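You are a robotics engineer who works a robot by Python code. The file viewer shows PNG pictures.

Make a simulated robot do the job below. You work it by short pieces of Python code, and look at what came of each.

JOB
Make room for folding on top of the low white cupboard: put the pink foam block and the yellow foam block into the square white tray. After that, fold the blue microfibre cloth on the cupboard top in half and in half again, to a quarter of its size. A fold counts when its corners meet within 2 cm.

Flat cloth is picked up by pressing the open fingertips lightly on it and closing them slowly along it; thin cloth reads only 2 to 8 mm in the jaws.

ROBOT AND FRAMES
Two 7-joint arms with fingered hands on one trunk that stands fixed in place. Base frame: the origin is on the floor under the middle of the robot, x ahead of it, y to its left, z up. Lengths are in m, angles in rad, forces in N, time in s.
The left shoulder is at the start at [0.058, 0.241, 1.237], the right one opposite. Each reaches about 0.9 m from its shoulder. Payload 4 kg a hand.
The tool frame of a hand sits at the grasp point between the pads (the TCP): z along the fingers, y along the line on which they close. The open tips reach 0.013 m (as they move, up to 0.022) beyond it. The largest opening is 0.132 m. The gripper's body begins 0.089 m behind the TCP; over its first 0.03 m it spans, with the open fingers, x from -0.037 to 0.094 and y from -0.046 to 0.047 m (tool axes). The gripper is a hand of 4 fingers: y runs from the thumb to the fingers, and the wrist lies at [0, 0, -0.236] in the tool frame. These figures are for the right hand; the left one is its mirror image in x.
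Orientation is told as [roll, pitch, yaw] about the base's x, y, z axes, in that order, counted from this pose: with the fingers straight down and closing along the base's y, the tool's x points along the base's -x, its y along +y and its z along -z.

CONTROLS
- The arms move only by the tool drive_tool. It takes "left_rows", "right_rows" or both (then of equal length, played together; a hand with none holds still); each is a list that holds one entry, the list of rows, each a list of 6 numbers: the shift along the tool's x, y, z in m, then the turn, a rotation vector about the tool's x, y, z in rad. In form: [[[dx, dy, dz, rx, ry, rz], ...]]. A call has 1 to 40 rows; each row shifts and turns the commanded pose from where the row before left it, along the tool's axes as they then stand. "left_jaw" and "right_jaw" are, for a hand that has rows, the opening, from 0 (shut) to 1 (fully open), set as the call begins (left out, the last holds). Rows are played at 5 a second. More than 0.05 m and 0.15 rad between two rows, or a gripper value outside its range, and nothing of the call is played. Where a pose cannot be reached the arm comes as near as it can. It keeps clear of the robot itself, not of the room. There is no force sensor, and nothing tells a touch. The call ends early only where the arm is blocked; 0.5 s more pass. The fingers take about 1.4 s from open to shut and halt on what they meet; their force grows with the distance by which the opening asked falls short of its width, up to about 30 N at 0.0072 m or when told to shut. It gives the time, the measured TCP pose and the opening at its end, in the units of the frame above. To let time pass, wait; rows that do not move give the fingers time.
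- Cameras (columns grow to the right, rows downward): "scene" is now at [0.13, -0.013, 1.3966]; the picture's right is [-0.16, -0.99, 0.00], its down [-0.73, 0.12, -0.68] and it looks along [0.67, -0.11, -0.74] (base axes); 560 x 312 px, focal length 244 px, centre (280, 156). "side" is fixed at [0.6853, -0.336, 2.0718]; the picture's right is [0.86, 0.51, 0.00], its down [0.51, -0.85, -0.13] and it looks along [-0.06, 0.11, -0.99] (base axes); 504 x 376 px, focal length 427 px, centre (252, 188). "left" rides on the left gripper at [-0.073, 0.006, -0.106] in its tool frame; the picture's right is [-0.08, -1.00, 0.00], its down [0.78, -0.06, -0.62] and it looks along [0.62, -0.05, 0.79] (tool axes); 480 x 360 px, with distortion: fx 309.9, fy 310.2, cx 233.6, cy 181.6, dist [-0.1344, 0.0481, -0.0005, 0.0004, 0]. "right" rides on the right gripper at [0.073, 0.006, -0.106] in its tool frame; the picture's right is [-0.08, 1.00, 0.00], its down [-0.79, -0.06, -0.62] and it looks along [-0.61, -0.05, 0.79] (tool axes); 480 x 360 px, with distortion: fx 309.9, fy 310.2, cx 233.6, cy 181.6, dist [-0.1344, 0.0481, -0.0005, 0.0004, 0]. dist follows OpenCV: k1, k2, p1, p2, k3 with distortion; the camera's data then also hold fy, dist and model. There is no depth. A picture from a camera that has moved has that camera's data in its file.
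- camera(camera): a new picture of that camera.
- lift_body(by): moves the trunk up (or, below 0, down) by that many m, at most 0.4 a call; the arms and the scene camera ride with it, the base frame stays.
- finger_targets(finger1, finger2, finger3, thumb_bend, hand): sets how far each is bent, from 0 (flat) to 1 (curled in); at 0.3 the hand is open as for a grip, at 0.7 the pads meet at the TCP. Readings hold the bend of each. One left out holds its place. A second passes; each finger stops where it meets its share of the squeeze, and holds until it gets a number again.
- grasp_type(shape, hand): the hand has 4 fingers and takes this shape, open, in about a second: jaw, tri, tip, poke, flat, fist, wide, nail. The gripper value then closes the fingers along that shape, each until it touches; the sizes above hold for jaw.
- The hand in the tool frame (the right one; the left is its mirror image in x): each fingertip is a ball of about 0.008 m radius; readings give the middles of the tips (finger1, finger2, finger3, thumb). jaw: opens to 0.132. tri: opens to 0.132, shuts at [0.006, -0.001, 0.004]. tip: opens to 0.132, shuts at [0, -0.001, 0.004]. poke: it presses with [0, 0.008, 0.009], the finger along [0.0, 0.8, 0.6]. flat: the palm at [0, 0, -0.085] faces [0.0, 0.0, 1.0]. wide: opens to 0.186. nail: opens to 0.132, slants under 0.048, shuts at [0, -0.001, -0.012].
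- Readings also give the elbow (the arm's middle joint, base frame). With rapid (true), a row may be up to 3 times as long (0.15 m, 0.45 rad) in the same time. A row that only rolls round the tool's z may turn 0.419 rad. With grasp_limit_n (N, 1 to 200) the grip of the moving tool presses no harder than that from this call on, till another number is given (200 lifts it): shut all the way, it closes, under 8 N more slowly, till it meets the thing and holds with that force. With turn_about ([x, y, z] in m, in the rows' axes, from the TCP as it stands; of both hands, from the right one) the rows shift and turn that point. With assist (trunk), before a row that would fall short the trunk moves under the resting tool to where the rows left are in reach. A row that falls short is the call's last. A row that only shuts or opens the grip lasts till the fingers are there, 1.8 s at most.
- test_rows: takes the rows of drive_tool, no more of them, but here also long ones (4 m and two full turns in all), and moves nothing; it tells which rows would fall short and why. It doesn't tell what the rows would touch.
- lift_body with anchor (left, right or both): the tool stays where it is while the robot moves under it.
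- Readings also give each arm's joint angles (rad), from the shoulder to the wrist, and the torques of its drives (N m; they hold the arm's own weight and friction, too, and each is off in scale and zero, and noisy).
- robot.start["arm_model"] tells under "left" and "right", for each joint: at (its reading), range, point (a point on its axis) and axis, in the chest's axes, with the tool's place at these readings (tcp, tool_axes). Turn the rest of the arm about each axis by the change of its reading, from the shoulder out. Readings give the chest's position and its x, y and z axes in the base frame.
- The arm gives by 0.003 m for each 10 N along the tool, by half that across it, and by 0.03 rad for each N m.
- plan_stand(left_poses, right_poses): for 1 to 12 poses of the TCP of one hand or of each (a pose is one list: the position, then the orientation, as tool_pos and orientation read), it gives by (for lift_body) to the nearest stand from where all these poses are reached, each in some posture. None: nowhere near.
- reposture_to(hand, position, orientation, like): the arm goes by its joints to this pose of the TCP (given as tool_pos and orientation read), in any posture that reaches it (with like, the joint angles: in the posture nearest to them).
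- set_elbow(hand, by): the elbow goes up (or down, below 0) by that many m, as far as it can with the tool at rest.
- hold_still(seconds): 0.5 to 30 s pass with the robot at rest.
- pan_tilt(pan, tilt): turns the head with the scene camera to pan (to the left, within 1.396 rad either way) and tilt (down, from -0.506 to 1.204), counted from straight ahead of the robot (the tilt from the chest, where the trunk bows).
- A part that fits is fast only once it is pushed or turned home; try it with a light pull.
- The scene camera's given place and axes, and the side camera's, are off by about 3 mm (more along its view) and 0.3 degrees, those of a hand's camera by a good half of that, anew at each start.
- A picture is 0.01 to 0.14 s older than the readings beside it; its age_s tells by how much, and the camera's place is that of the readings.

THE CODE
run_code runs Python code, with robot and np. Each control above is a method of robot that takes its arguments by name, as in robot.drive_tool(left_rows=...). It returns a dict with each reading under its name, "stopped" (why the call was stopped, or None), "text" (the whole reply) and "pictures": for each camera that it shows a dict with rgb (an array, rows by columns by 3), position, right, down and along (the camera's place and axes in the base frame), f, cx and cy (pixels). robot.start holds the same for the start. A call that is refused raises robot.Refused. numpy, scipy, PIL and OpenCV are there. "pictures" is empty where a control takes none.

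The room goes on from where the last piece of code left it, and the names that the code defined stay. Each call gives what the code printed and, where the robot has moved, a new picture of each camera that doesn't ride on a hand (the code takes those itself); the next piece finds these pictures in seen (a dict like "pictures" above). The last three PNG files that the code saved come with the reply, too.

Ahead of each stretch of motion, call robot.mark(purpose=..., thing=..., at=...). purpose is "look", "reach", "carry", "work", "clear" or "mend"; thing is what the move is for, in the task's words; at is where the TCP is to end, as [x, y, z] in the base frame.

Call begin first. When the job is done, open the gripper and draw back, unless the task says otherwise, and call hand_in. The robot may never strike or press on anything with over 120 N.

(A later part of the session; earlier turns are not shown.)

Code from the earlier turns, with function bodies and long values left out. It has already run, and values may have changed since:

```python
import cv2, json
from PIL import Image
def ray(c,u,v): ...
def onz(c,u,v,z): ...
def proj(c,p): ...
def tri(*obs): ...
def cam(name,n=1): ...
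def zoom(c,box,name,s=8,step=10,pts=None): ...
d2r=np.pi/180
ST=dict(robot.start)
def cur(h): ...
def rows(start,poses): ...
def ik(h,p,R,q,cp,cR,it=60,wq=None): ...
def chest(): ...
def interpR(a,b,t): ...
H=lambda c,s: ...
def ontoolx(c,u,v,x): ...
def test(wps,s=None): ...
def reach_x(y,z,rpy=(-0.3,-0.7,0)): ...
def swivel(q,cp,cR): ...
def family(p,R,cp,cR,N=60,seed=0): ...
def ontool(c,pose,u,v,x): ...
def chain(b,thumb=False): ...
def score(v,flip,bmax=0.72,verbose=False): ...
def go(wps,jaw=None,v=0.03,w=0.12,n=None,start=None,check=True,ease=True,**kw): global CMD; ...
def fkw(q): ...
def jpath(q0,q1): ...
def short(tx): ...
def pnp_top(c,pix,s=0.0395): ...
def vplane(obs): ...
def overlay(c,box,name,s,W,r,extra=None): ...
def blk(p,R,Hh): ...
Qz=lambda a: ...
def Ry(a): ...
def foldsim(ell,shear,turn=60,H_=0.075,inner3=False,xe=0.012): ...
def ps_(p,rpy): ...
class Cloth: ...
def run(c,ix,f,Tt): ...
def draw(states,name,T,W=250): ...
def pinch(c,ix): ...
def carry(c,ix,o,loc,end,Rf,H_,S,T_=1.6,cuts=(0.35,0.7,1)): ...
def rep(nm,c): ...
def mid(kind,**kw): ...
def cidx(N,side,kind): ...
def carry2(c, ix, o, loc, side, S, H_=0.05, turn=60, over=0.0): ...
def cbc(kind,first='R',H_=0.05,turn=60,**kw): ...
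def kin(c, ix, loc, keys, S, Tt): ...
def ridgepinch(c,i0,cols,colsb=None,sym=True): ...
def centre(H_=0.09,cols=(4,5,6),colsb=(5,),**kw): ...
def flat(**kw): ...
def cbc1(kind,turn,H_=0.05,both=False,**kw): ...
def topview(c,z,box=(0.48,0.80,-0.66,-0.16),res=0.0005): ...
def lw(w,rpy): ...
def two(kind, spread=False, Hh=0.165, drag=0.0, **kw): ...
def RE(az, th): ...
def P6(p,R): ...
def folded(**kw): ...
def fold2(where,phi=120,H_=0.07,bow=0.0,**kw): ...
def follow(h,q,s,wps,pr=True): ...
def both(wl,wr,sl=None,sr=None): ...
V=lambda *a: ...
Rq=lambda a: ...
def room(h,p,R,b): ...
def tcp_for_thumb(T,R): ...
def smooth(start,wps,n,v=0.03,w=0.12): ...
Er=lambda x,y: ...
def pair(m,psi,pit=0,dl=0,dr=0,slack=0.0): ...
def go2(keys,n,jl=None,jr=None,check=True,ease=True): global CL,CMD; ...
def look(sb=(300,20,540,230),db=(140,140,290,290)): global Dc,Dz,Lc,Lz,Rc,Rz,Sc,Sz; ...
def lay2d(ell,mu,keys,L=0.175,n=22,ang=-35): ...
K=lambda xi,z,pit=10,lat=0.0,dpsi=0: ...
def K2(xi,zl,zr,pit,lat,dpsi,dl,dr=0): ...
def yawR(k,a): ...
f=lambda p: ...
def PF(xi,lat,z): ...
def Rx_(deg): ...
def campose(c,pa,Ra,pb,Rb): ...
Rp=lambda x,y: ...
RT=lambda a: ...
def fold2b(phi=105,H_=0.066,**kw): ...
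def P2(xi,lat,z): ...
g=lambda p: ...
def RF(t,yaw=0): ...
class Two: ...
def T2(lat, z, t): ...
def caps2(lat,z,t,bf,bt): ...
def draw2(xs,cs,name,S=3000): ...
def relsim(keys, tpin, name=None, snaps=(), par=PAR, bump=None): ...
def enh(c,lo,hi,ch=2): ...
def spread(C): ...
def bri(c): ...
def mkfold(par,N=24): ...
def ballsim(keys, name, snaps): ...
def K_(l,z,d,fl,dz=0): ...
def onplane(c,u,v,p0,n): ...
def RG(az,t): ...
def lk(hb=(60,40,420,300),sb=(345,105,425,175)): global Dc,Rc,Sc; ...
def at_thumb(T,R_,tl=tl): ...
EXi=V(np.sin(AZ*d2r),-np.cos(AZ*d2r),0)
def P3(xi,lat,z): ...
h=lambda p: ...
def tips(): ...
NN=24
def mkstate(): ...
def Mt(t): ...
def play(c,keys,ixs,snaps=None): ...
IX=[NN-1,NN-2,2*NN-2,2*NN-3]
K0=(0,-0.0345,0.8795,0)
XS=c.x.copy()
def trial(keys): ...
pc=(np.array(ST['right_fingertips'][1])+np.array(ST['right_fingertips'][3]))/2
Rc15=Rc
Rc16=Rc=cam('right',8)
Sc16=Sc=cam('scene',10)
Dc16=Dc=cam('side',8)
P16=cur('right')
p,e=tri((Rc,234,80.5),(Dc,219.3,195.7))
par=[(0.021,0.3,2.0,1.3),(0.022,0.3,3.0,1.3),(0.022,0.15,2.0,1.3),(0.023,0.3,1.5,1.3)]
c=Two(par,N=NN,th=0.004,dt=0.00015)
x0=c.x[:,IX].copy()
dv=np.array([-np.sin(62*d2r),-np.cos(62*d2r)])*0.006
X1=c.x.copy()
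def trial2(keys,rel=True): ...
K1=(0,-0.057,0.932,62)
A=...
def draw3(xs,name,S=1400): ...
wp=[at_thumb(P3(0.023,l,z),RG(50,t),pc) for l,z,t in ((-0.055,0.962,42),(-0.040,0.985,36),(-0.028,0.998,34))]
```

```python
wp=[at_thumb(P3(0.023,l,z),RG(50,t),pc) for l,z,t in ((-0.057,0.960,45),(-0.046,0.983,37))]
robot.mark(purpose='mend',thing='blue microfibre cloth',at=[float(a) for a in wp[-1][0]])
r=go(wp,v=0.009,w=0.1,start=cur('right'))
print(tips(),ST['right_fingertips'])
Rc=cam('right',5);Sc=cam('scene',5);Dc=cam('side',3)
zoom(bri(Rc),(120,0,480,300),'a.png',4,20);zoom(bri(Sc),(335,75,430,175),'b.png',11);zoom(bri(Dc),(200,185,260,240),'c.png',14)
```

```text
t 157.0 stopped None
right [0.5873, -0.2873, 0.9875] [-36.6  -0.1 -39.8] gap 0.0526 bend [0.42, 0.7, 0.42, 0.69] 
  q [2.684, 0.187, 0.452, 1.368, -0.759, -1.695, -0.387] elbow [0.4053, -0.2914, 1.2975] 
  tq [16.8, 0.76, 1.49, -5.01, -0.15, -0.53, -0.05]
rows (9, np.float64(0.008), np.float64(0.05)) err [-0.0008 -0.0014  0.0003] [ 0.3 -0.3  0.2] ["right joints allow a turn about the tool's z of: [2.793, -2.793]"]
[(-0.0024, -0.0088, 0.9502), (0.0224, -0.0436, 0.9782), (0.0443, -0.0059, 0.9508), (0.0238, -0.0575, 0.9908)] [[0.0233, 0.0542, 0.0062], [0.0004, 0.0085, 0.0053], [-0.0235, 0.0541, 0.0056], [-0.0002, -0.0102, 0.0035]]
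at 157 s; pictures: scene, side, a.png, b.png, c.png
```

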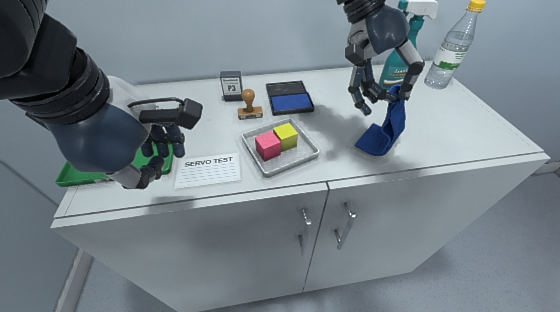

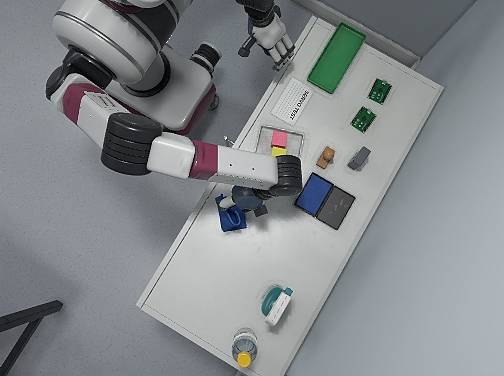

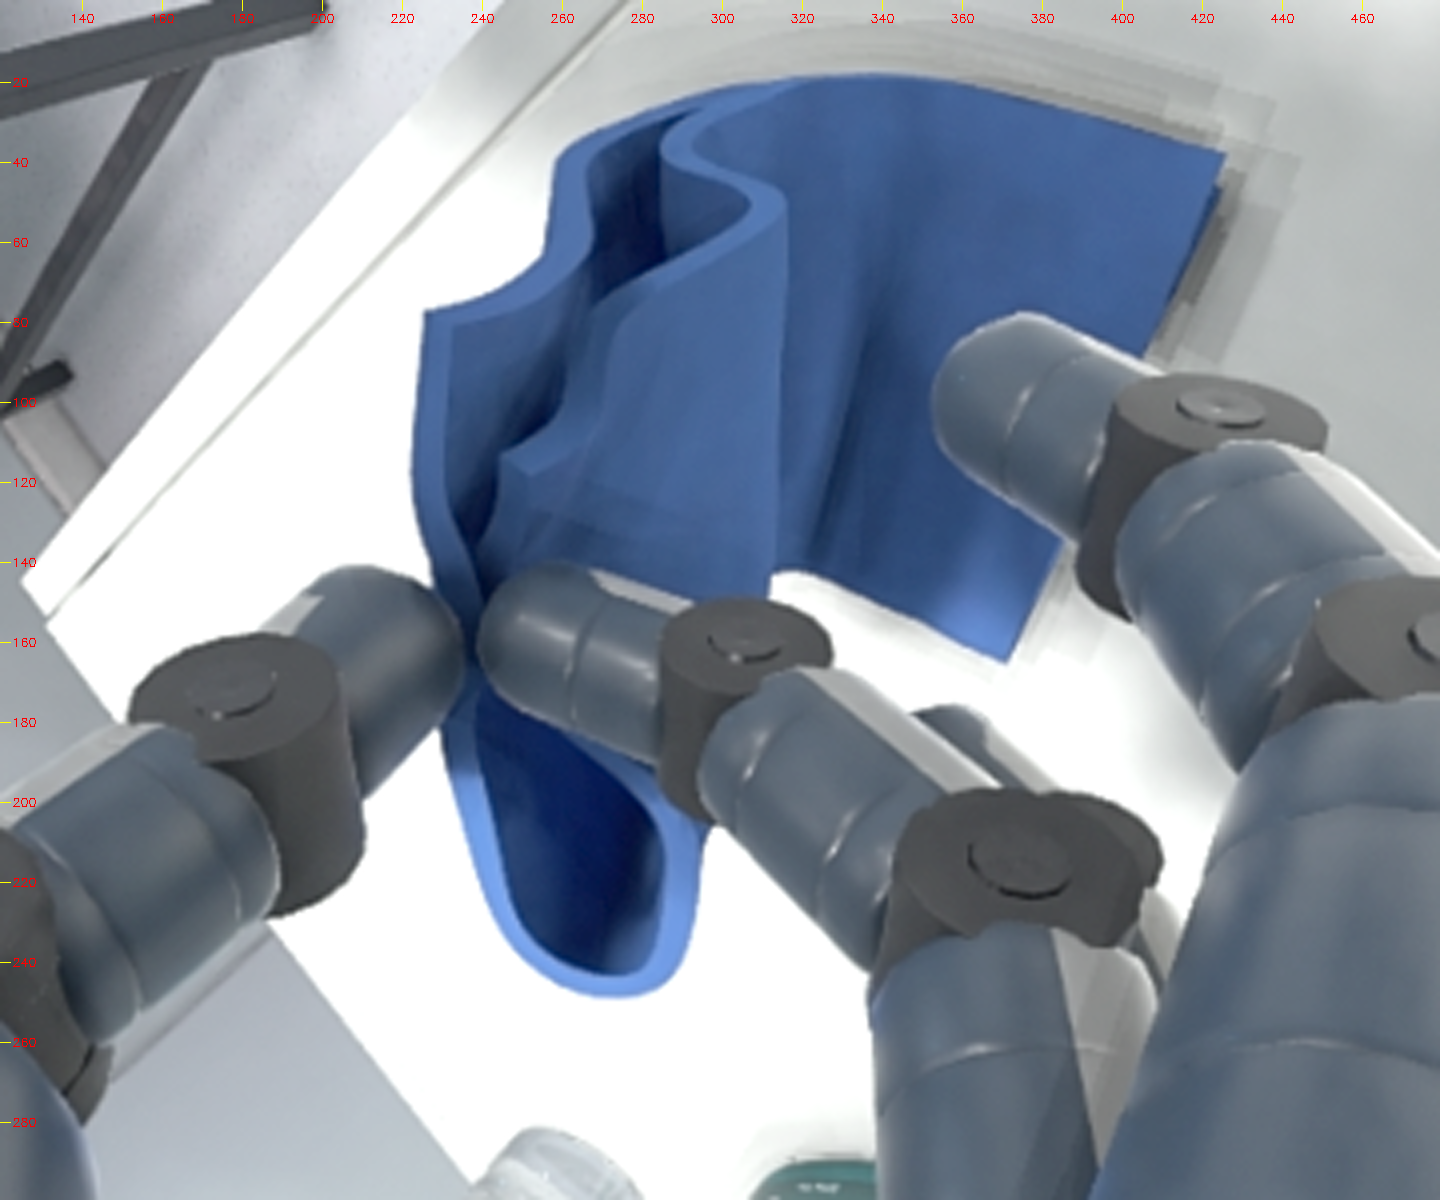

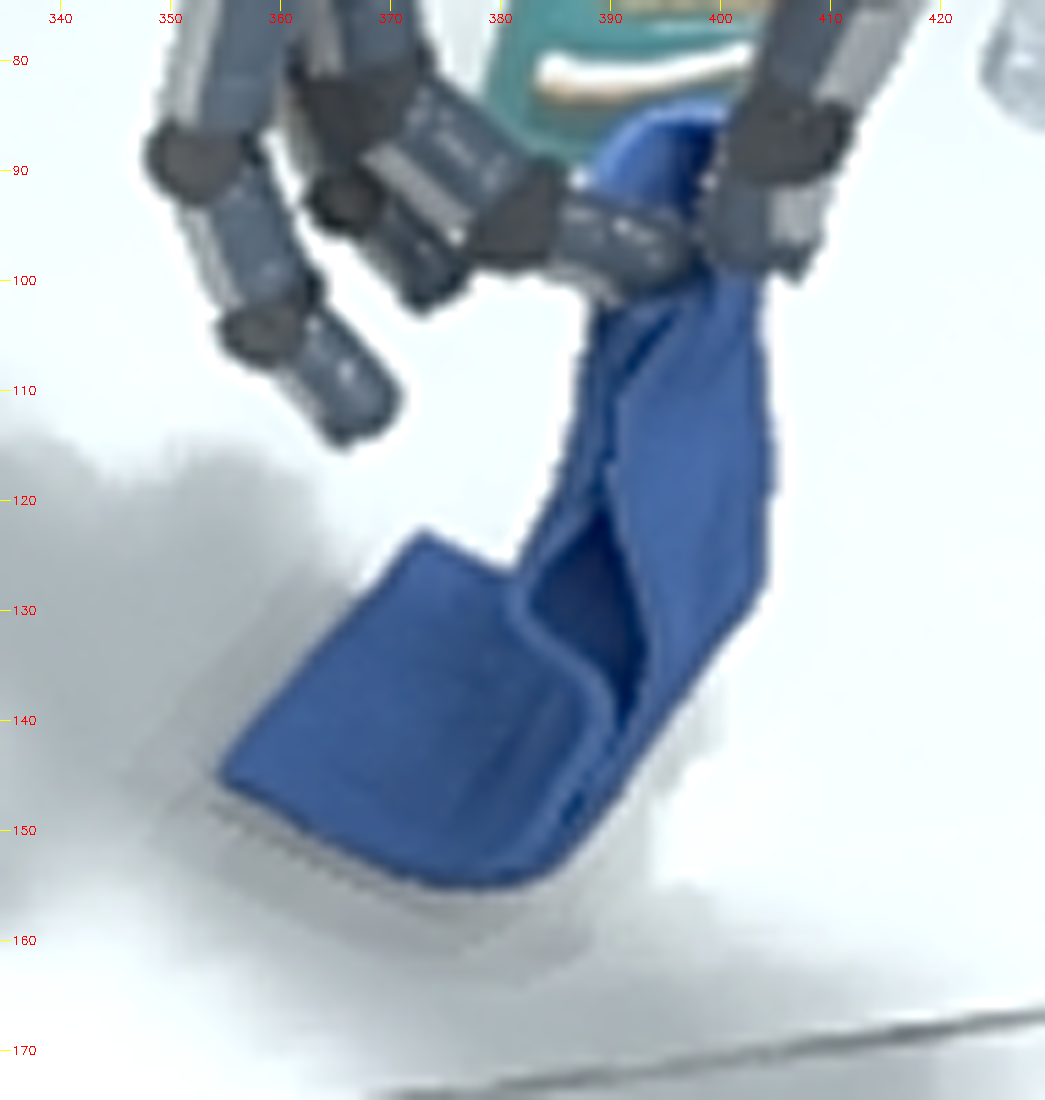

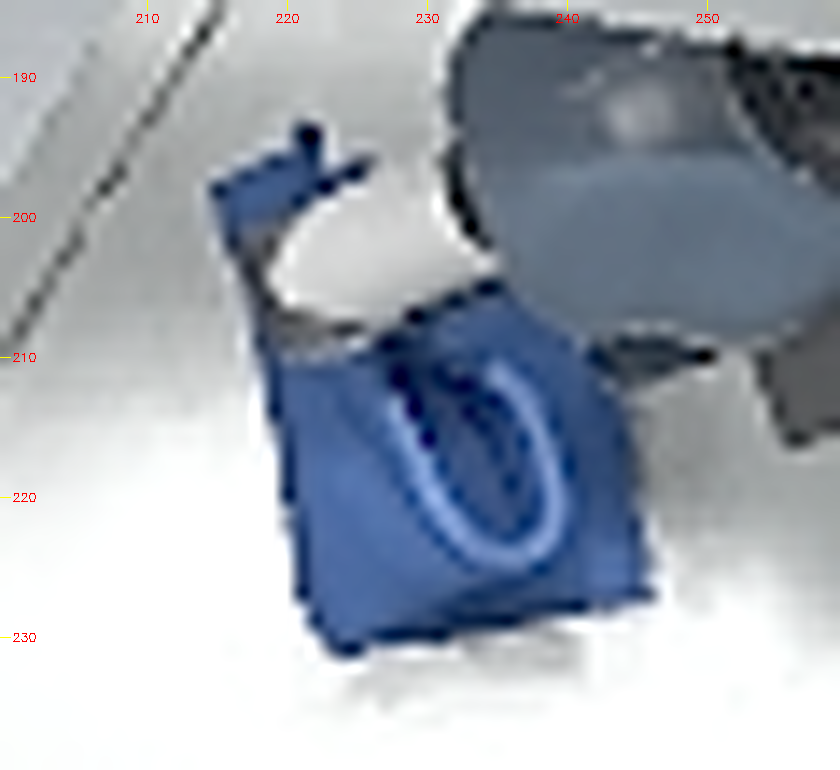

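```python
Rc17=Rc;Sc17=Sc;P17=cur('right')
zoom(enh(Rc,40,200),(395,25,440,80),'a.png',16)
print('TL,BL',h(onz(Rc,425.7,37.8,0.8615)),h(onz(Rc,424.3,46,0.856)),'CL',h(onz(Rc,371,164.5,0.866)))
for nm,a,b in (('ruck',(311,50),(381.5,129)),('Tloop',(289,37),(389,140)),('TL',(425.7,37.8),(354.3,145)),('CL',(371,164.5),(373,122.5))):
    p,e=tri((Rc,)+a,(Sc,)+b);print(nm,h(p),e)
```

```text
TL,BL (-0.0065, -0.0037, 0.8615) (-0.0007, -0.0036, 0.856) CL (0.0856, -0.013, 0.866)
ruck (-0.008, -0.0452, 0.928) [0.0002, 0.0002]
Tloop (-0.0074, -0.066, 0.9096) [0.0008, 0.0008]
TL (-0.0062, -0.0042, 0.8606) [0.0005, 0.0005]
CL (0.0868, -0.0133, 0.8643) [0.0002, 0.0002]
at 157 s; pictures: a.png
```

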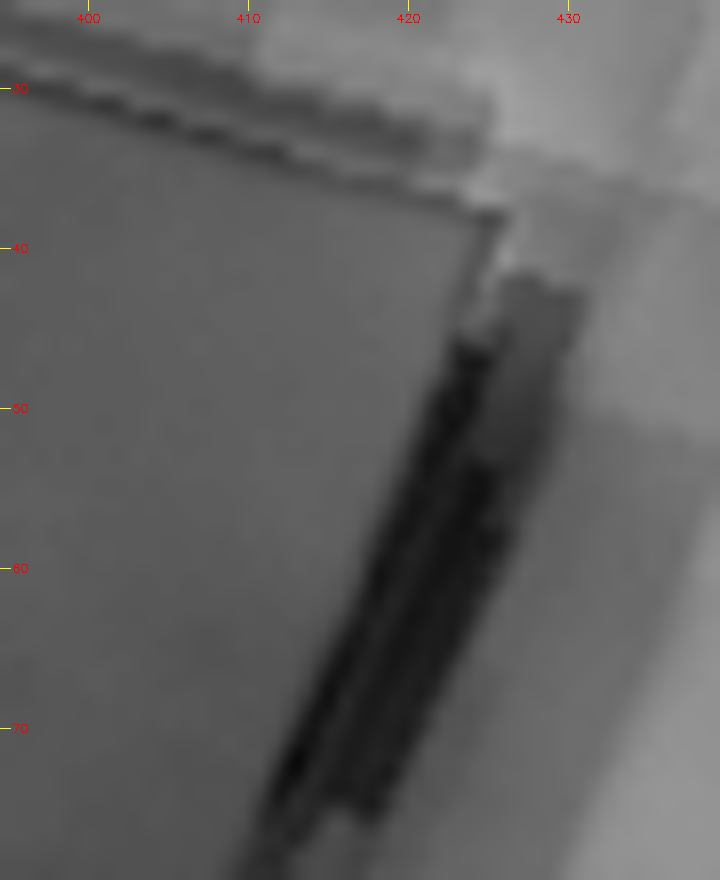

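```python
wp=[at_thumb(P3(0.023,-0.036,1.001),RG(50,37),pc)]
robot.mark(purpose='mend',thing='blue microfibre cloth',at=[float(a) for a in wp[-1][0]])
r=go(wp,n=3,ease=False,start=cur('right'))
print(tips(),ST['right_fingertips'])
Rc=cam('right',5);Sc=cam('scene',5);Dc=cam('side',3)
zoom(bri(Rc),(120,0,480,300),'a.png',4,20);zoom(bri(Sc),(335,65,430,165),'b.png',11);zoom(enh(Rc,40,200),(370,0,440,70),'c.png',14)
```

```text
t 158.3 stopped None
right [0.5943, -0.2764, 1.0051] [-37.2   0.2 -39.7] gap 0.0526 bend [0.42, 0.7, 0.42, 0.69] 
  q [2.677, 0.154, 0.461, 1.295, -0.742, -1.752, -0.415] elbow [0.4081, -0.2804, 1.2967] 
  tq [16.37, 0.36, 1.16, -5.47, -0.18, -0.71, -0.09]
rows (3, np.float64(0.007), np.float64(0.003)) err [-0.0006  0.0022 -0.0001] [0.  0.3 0.3] ["right joints allow a turn about the tool's z of: [2.793, -2.793]"]
[(-0.005, 0.0035, 0.9675), (0.0201, -0.0309, 0.9957), (0.0417, 0.0065, 0.9678), (0.0215, -0.0447, 1.0085)] [[0.0233, 0.0542, 0.0062], [0.0004, 0.0085, 0.0053], [-0.0235, 0.0541, 0.0056], [-0.0002, -0.0102, 0.0035]]
at 160 s; pictures: scene, side, a.png, b.png, c.png
```

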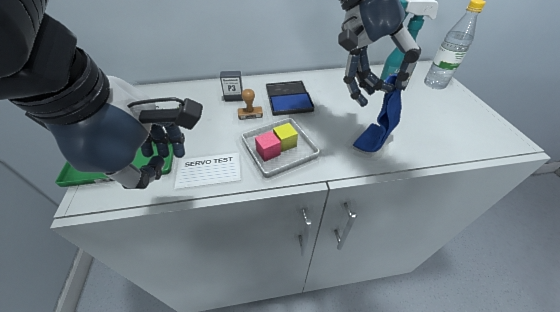

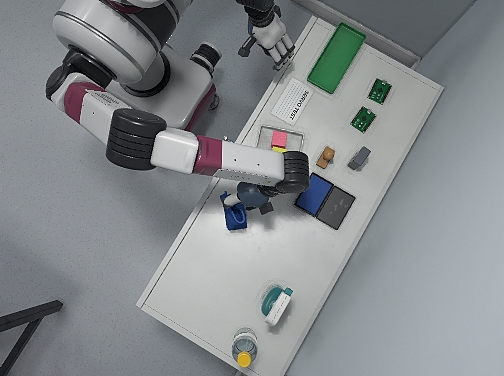

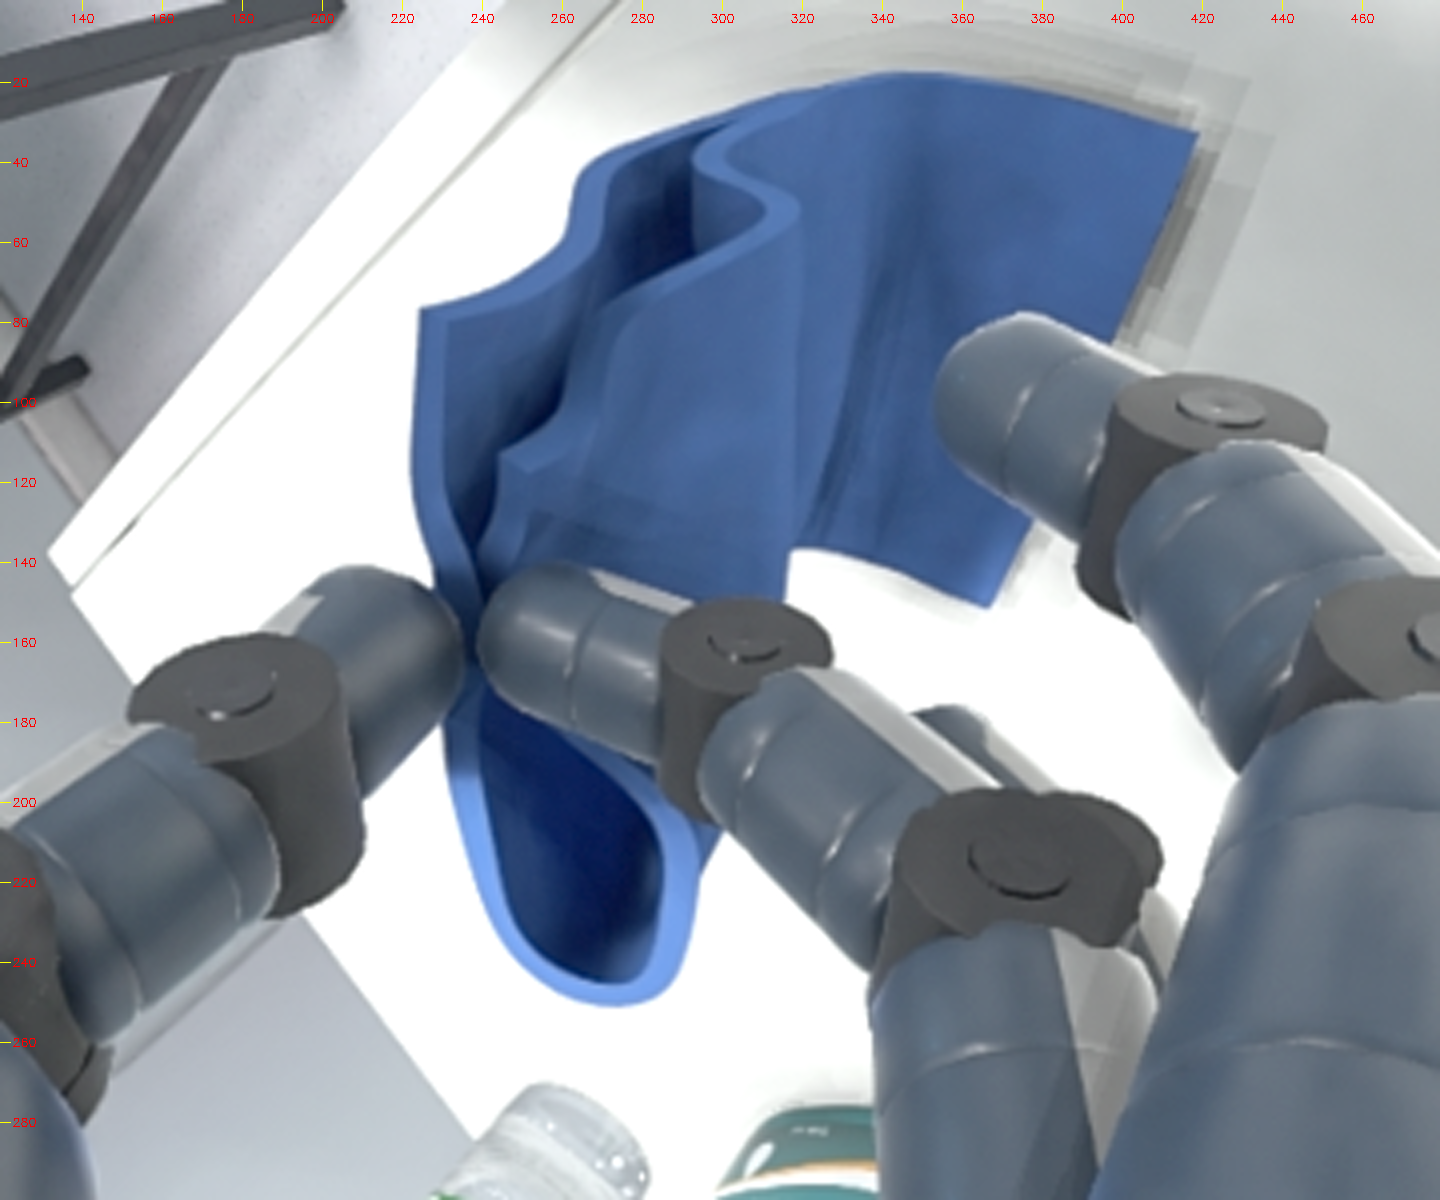

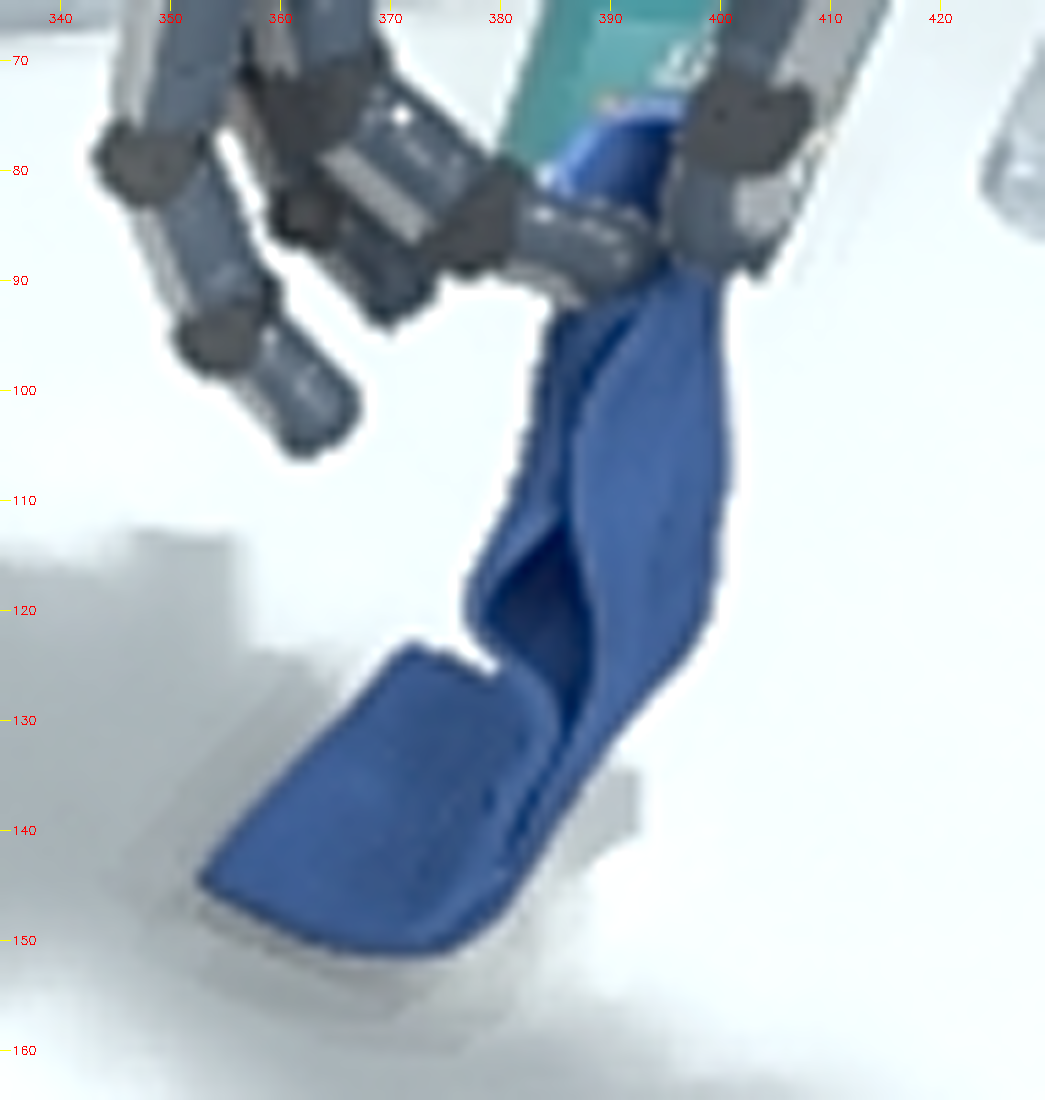

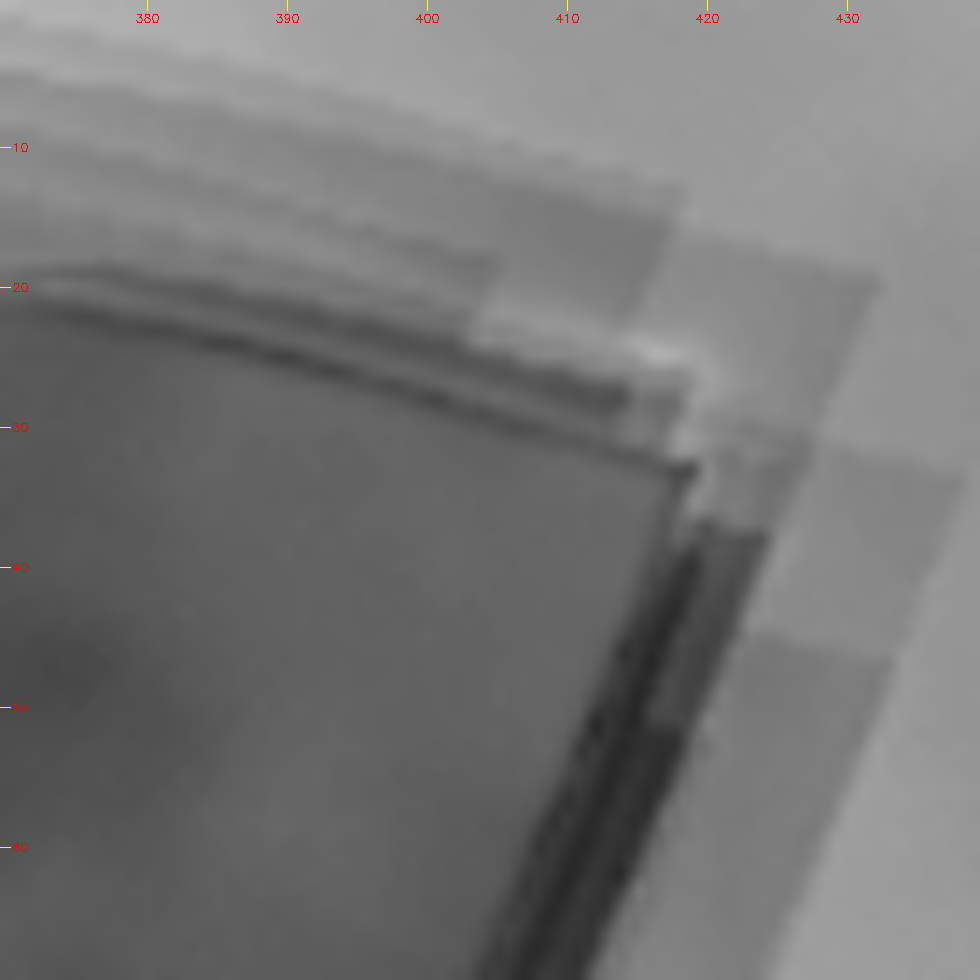

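```python
Rc18=Rc=cam('right',8);Sc18=Sc=cam('scene',14);Dc18=Dc=cam('side',8);P18=cur('right')
zoom(enh(Sc,25,170),(348,80,408,156),'a.png',15,5)
zoom(bri(Dc),(210,182,255,237),'c.png',16,5)
zoom(enh(Rc,30,170),(210,10,350,150),'b.png',8)
for nm,a,b in (('ruck',(315,51),(378,119.5)),('Tloop',(296,39),(385,131)),('TL',(419.5,32.5),(352.3,144.5)),('CL',(367,151),(372,122.7))):
    p,e=tri((Rc,)+a,(Sc,)+b);print(nm,h(p),e)
```

```text
ruck (-0.0101, -0.0321, 0.9464) [0.0011, 0.0011]
Tloop (-0.0086, -0.052, 0.9264) [0.0004, 0.0004]
TL (-0.0076, 0.0003, 0.8609) [0.0008, 0.0008]
CL (0.0848, -0.0112, 0.8641) [0.0006, 0.0006]
at 163 s; pictures: a.png, c.png, b.png
```

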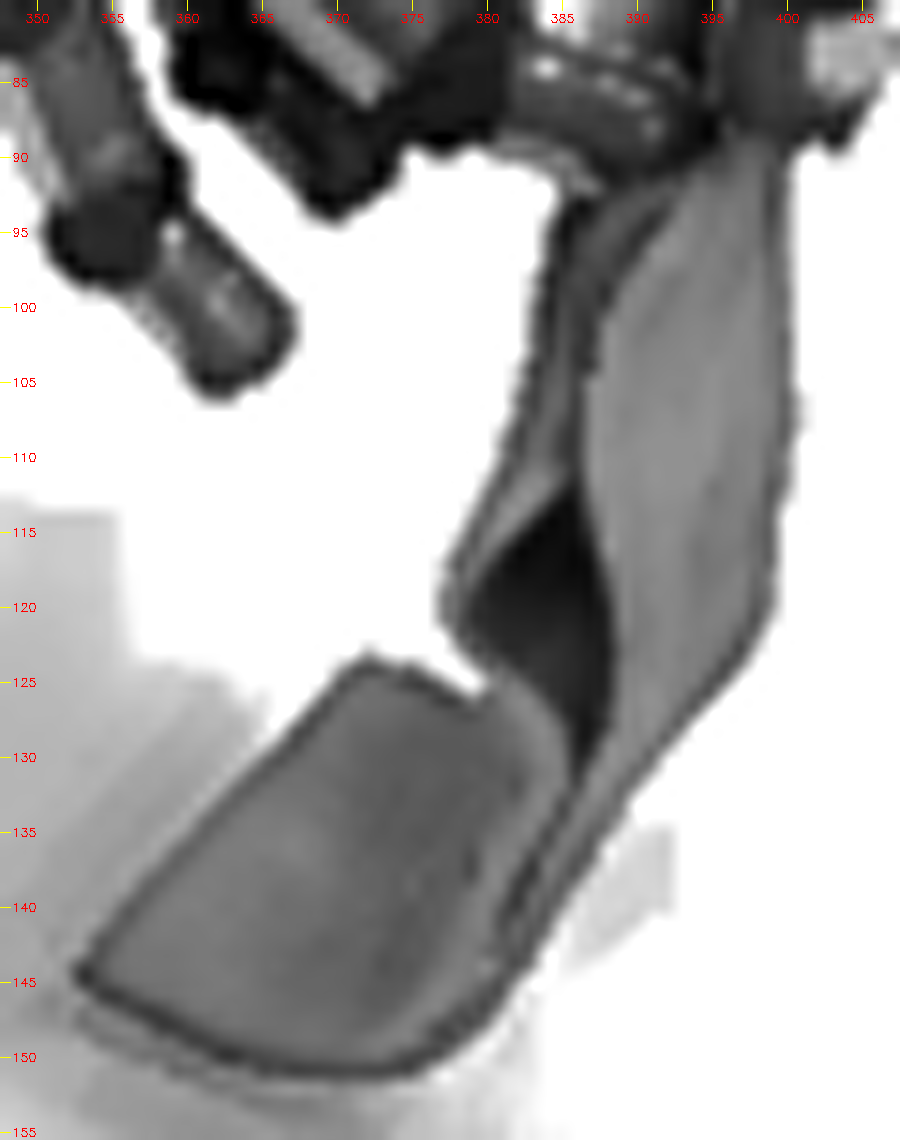

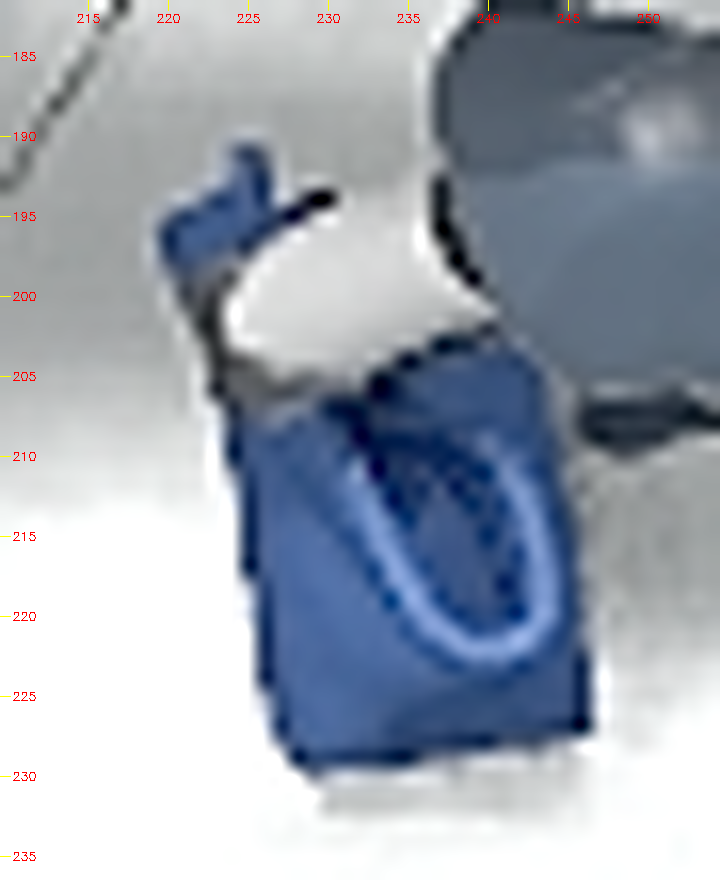

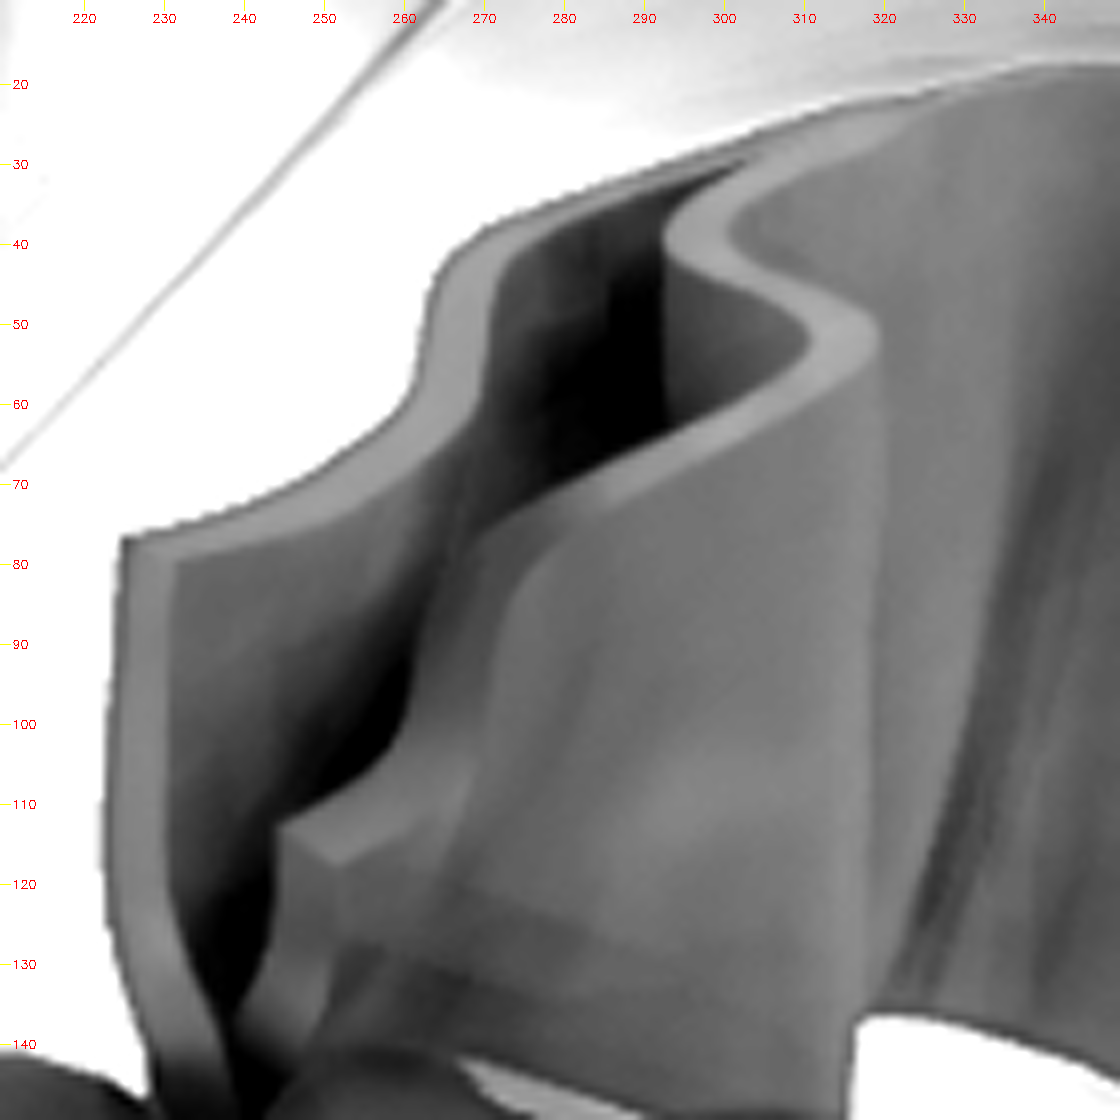

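```python
def bp(c,uvs,xi):
    xs=np.linspace(xi[0],xi[1],len(uvs));return np.array([h(onplane(c,u,v,P3(x_,0,0),EXi)) for (u,v),x_ in zip(uvs,xs)])
Te=bp(Sc,[(385.5,111.5),(381,115.5),(378,120),(380,124),(383.7,127.5),(384.7,131),(383,135),(381,139),(379,144),(376,148),(371,150),(365,150),(358,147.5),(352.5,144.5)],(-0.009,-0.008))
Be=bp(Sc,[(387.3,111),(388.2,117),(389.2,123),(388.7,129),(386.3,134),(383.5,140),(381,145),(377,149.5)],(-0.013,-0.006))
print(Te,Be);ln=lambda P:np.r_[0,np.cumsum(np.linalg.norm(np.diff(P,axis=0),axis=1))].round(4)
print(ln(Te),ln(Be))
p,e=tri((Rc,227.5,78.5),(Dc,224.7,191));print('BR',h(p),e,(P18[1].T@(p-P18[0])).round(4))
p,e=tri((Rc,227.5,78.5),(Sc,402.8,89));print('BR',h(p),e,(P18[1].T@(p-P18[0])).round(4))
p,e=tri((Rc,315,51),(Dc,230.5,193.8));print('ruck',h(p),e)
o,d=ray(Rc,248,115);print('TR ray',[(P18[1].T@(o+d*t-P18[0])).round(4).tolist() for t in (0.105,0.11,0.115,0.12,0.125)])
o,d=ray(Rc,227.5,78.5);print('BR ray',[(P18[1].T@(o+d*t-P18[0])).round(4).tolist() for t in (0.105,0.11,0.115,0.12,0.125)])
```

```text
[[-0.009  -0.0402  0.9681]
 [-0.0089 -0.0354  0.9569]
 [-0.0088 -0.0332  0.9452]
 [-0.0088 -0.0392  0.9382]
 [-0.0087 -0.0477  0.9334]
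 [-0.0086 -0.0518  0.9265]
 [-0.0085 -0.0518  0.9161]
 [-0.0085 -0.0512  0.905 ]
 [-0.0084 -0.0514  0.8911]
 [-0.0083 -0.0489  0.8781]
 [-0.0082 -0.0412  0.8677]
 [-0.0082 -0.0298  0.8611]
 [-0.0081 -0.0142  0.8599]
 [-0.008  -0.001   0.8619]] [[-0.013  -0.0431  0.9729]
 [-0.012  -0.0483  0.961 ]
 [-0.011  -0.0538  0.9489]
 [-0.01   -0.0571  0.9351]
 [-0.009  -0.0566  0.9215]
 [-0.008  -0.0562  0.9045]
 [-0.007  -0.0555  0.8894]
 [-0.006  -0.0517  0.8733]]
[0.     0.0122 0.0241 0.0333 0.0431 0.0511 0.0615 0.0726 0.0865 0.0998
 0.1127 0.1259 0.1415 0.1549] [0.     0.013  0.0264 0.0406 0.0542 0.0713 0.0864 0.103 ]
BR (-0.0134, -0.0445, 0.9989) [0.0026, 0.0026] [ 0.0346 -0.0026  0.0099]
BR (-0.0089, -0.0461, 1.0092) [0.0103, 0.0103] [ 0.0303 -0.0103  0.0028]
ruck (-0.0104, -0.034, 0.9425) [0.0015, 0.0015]
TR ray [[0.0268, 0.0055, -0.0118], [0.0246, 0.0056, -0.0073], [0.0224, 0.0056, -0.0028], [0.0203, 0.0057, 0.0017], [0.0181, 0.0057, 0.0062]]
BR ray [[0.0382, -0.0004, -0.0072], [0.0365, -0.0006, -0.0025], [0.0349, -0.0009, 0.0023], [0.0332, -0.0011, 0.007], [0.0316, -0.0013, 0.0117]]
at 163 s; pictures: none, as the robot has not moved
```

```python
pc=(np.array(ST['right_fingertips'][1])+np.array(ST['right_fingertips'][3]))/2
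wp=[at_thumb(P3(x_,l,z),RG(a_,t),pc) for x_,l,z,a_,t in ((0.022,-0.047,0.977,50,37),(0.023,-0.049,0.947,49,35),(0.024,-0.039,0.920,48,29),(0.025,-0.024,0.900,47,21))]
print([round(float(room('right',a,b,0.42)[0]),4) for a,b in wp])
robot.mark(purpose='work',thing='blue microfibre cloth',at=[float(a) for a in wp[-1][0]])
r=go(wp,v=0.009,w=0.1,start=cur('right'))
print(tips(),ST['right_fingertips'])
Rc=cam('right',6);Sc=cam('scene',6);Dc=cam('side',3)
zoom(bri(Rc),(60,20,420,300),'a.png',4,20);zoom(bri(Sc),(340,100,425,175),'b.png',13);zoom(bri(Dc),(200,185,260,240),'c.png',14)
```

```text
[0.0805, 0.052, 0.0299, 0.0168]
t 166.2 stopped None
right [0.6066, -0.271, 0.9039] [-21.2  -0.2 -43.3] gap 0.0526 bend [0.42, 0.7, 0.42, 0.69] 
  q [2.628, 0.29, 0.463, 1.48, -0.764, -1.351, -0.274] elbow [0.416, -0.3261, 1.2762] 
  tq [16.65, 0.17, 2.23, -4.68, -0.01, -0.26, -0.08]
rows (15, np.float64(0.009), np.float64(0.048)) err [ 0.0003 -0.001   0.0001] [-0.3  0.  -0.3] ["right joints allow a turn about the tool's z of: [3.491, -2.967]"]
[(0.003, 0.0263, 0.8785), (0.0257, -0.0161, 0.8959), (0.0498, 0.0262, 0.8792), (0.0264, -0.0314, 0.9049)] [[0.0233, 0.0542, 0.0062], [0.0004, 0.0085, 0.0053], [-0.0235, 0.0541, 0.0056], [-0.0004, -0.009, 0.0024]]
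at 168 s; pictures: scene, side, a.png, b.png, c.png
```

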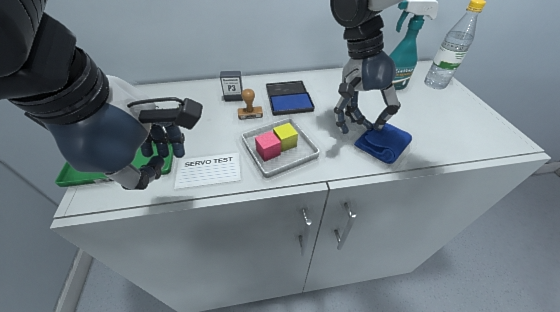

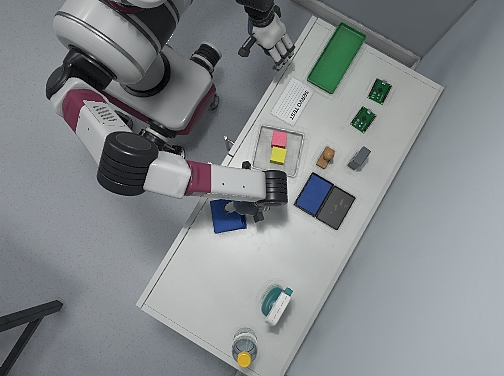

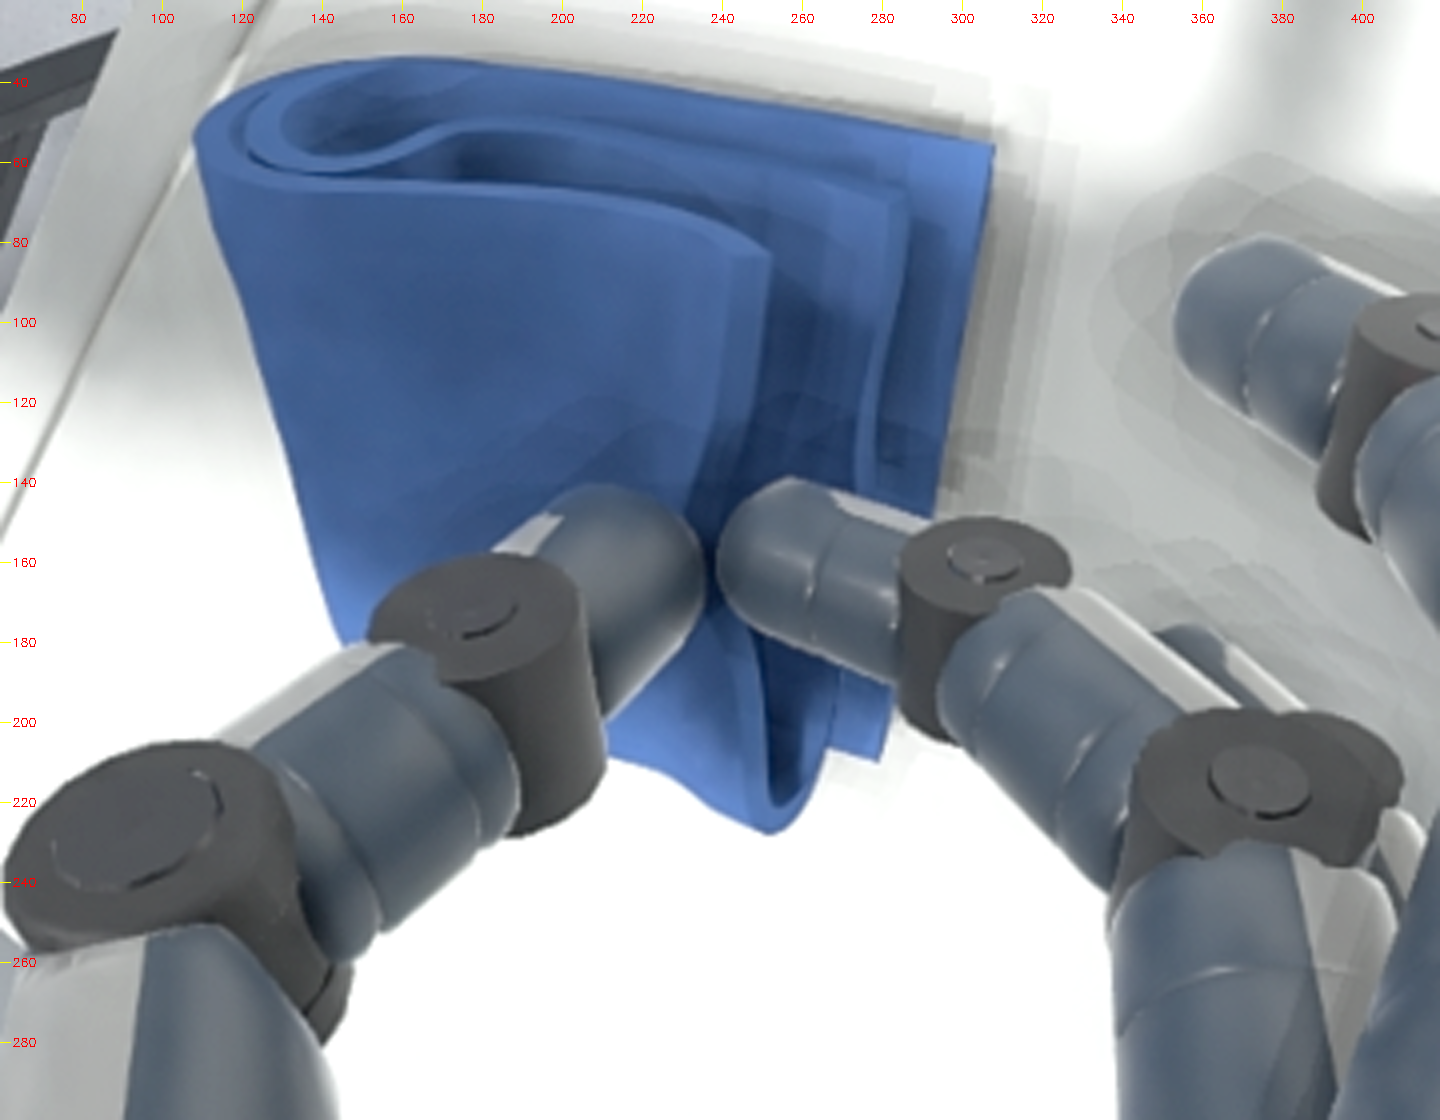

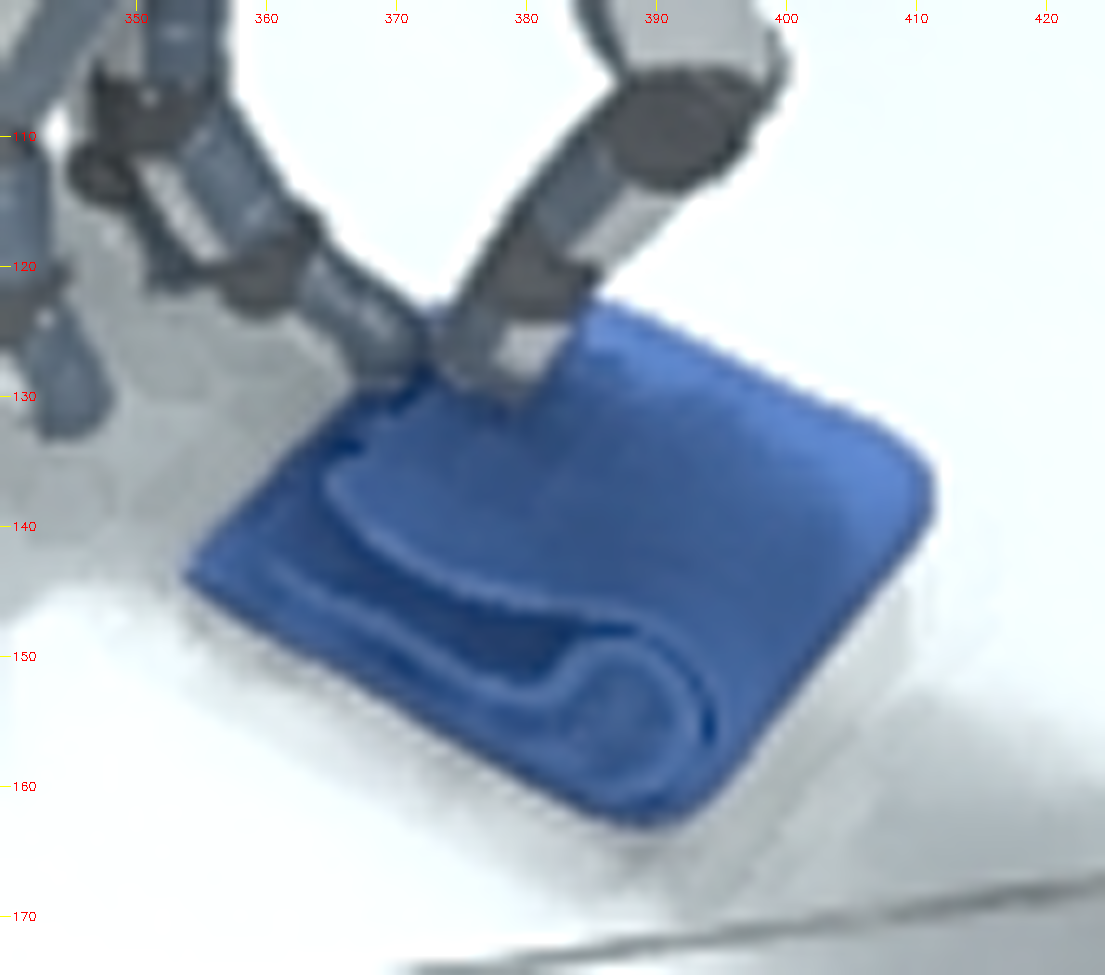

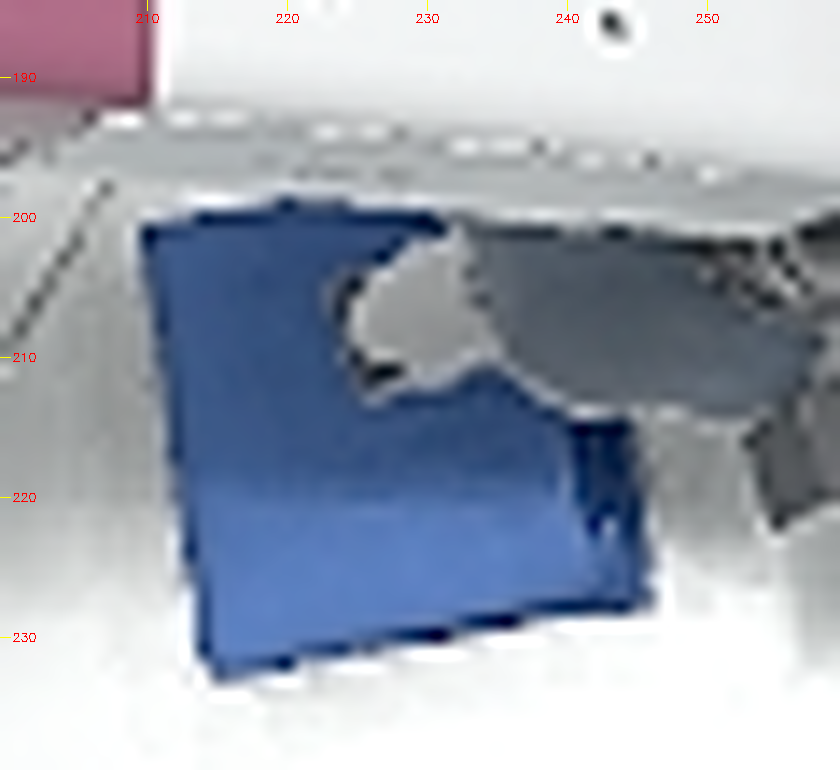

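```python
Rc19=Rc=cam('right',8);Sc19=Sc=cam('scene',12);P19=cur('right')
zoom(enh(Rc,35,160),(215,40,325,125),'a.png',12,5)
zoom(enh(Sc,30,170),(348,122,403,168),'b.png',22,5)
for nm,uv,zs in (('BR',(248,83),(0.880,0.885,0.89,0.895)),('TL',(307.5,56),(0.860,0.862)),('TR',(285,67),(0.864,0.867,0.87)),('CL',(279,209.5),(0.864,))):
    print(nm,[(h(onz(Rc,*uv,z)),proj(Sc,onz(Rc,*uv,z)).round(1).tolist()) for z in zs])
print('BL would be at',proj(Rc,P3(-0.001,-0.003,0.857)))
```

```text
BR [((0.001, -0.0244, 0.88), [366.5, 140.2]), ((-0.001, -0.0226, 0.885), [366.0, 138.7]), ((-0.0029, -0.0207, 0.89), [365.4, 137.2]), ((-0.0049, -0.0189, 0.895), [364.8, 135.6])]
TL [((-0.0055, -0.0031, 0.86), [353.8, 144.8]), ((-0.0061, -0.0027, 0.862), [353.7, 144.2])]
TR [((-0.0013, -0.0122, 0.864), [358.9, 144.0]), ((-0.0023, -0.0115, 0.867), [358.7, 143.2]), ((-0.0033, -0.0108, 0.87), [358.6, 142.3])]
CL [((0.0863, -0.0146, 0.864), [373.4, 122.9])]
BL would be at [308.34308004  63.95175478]
at 173 s; pictures: a.png, b.png
```

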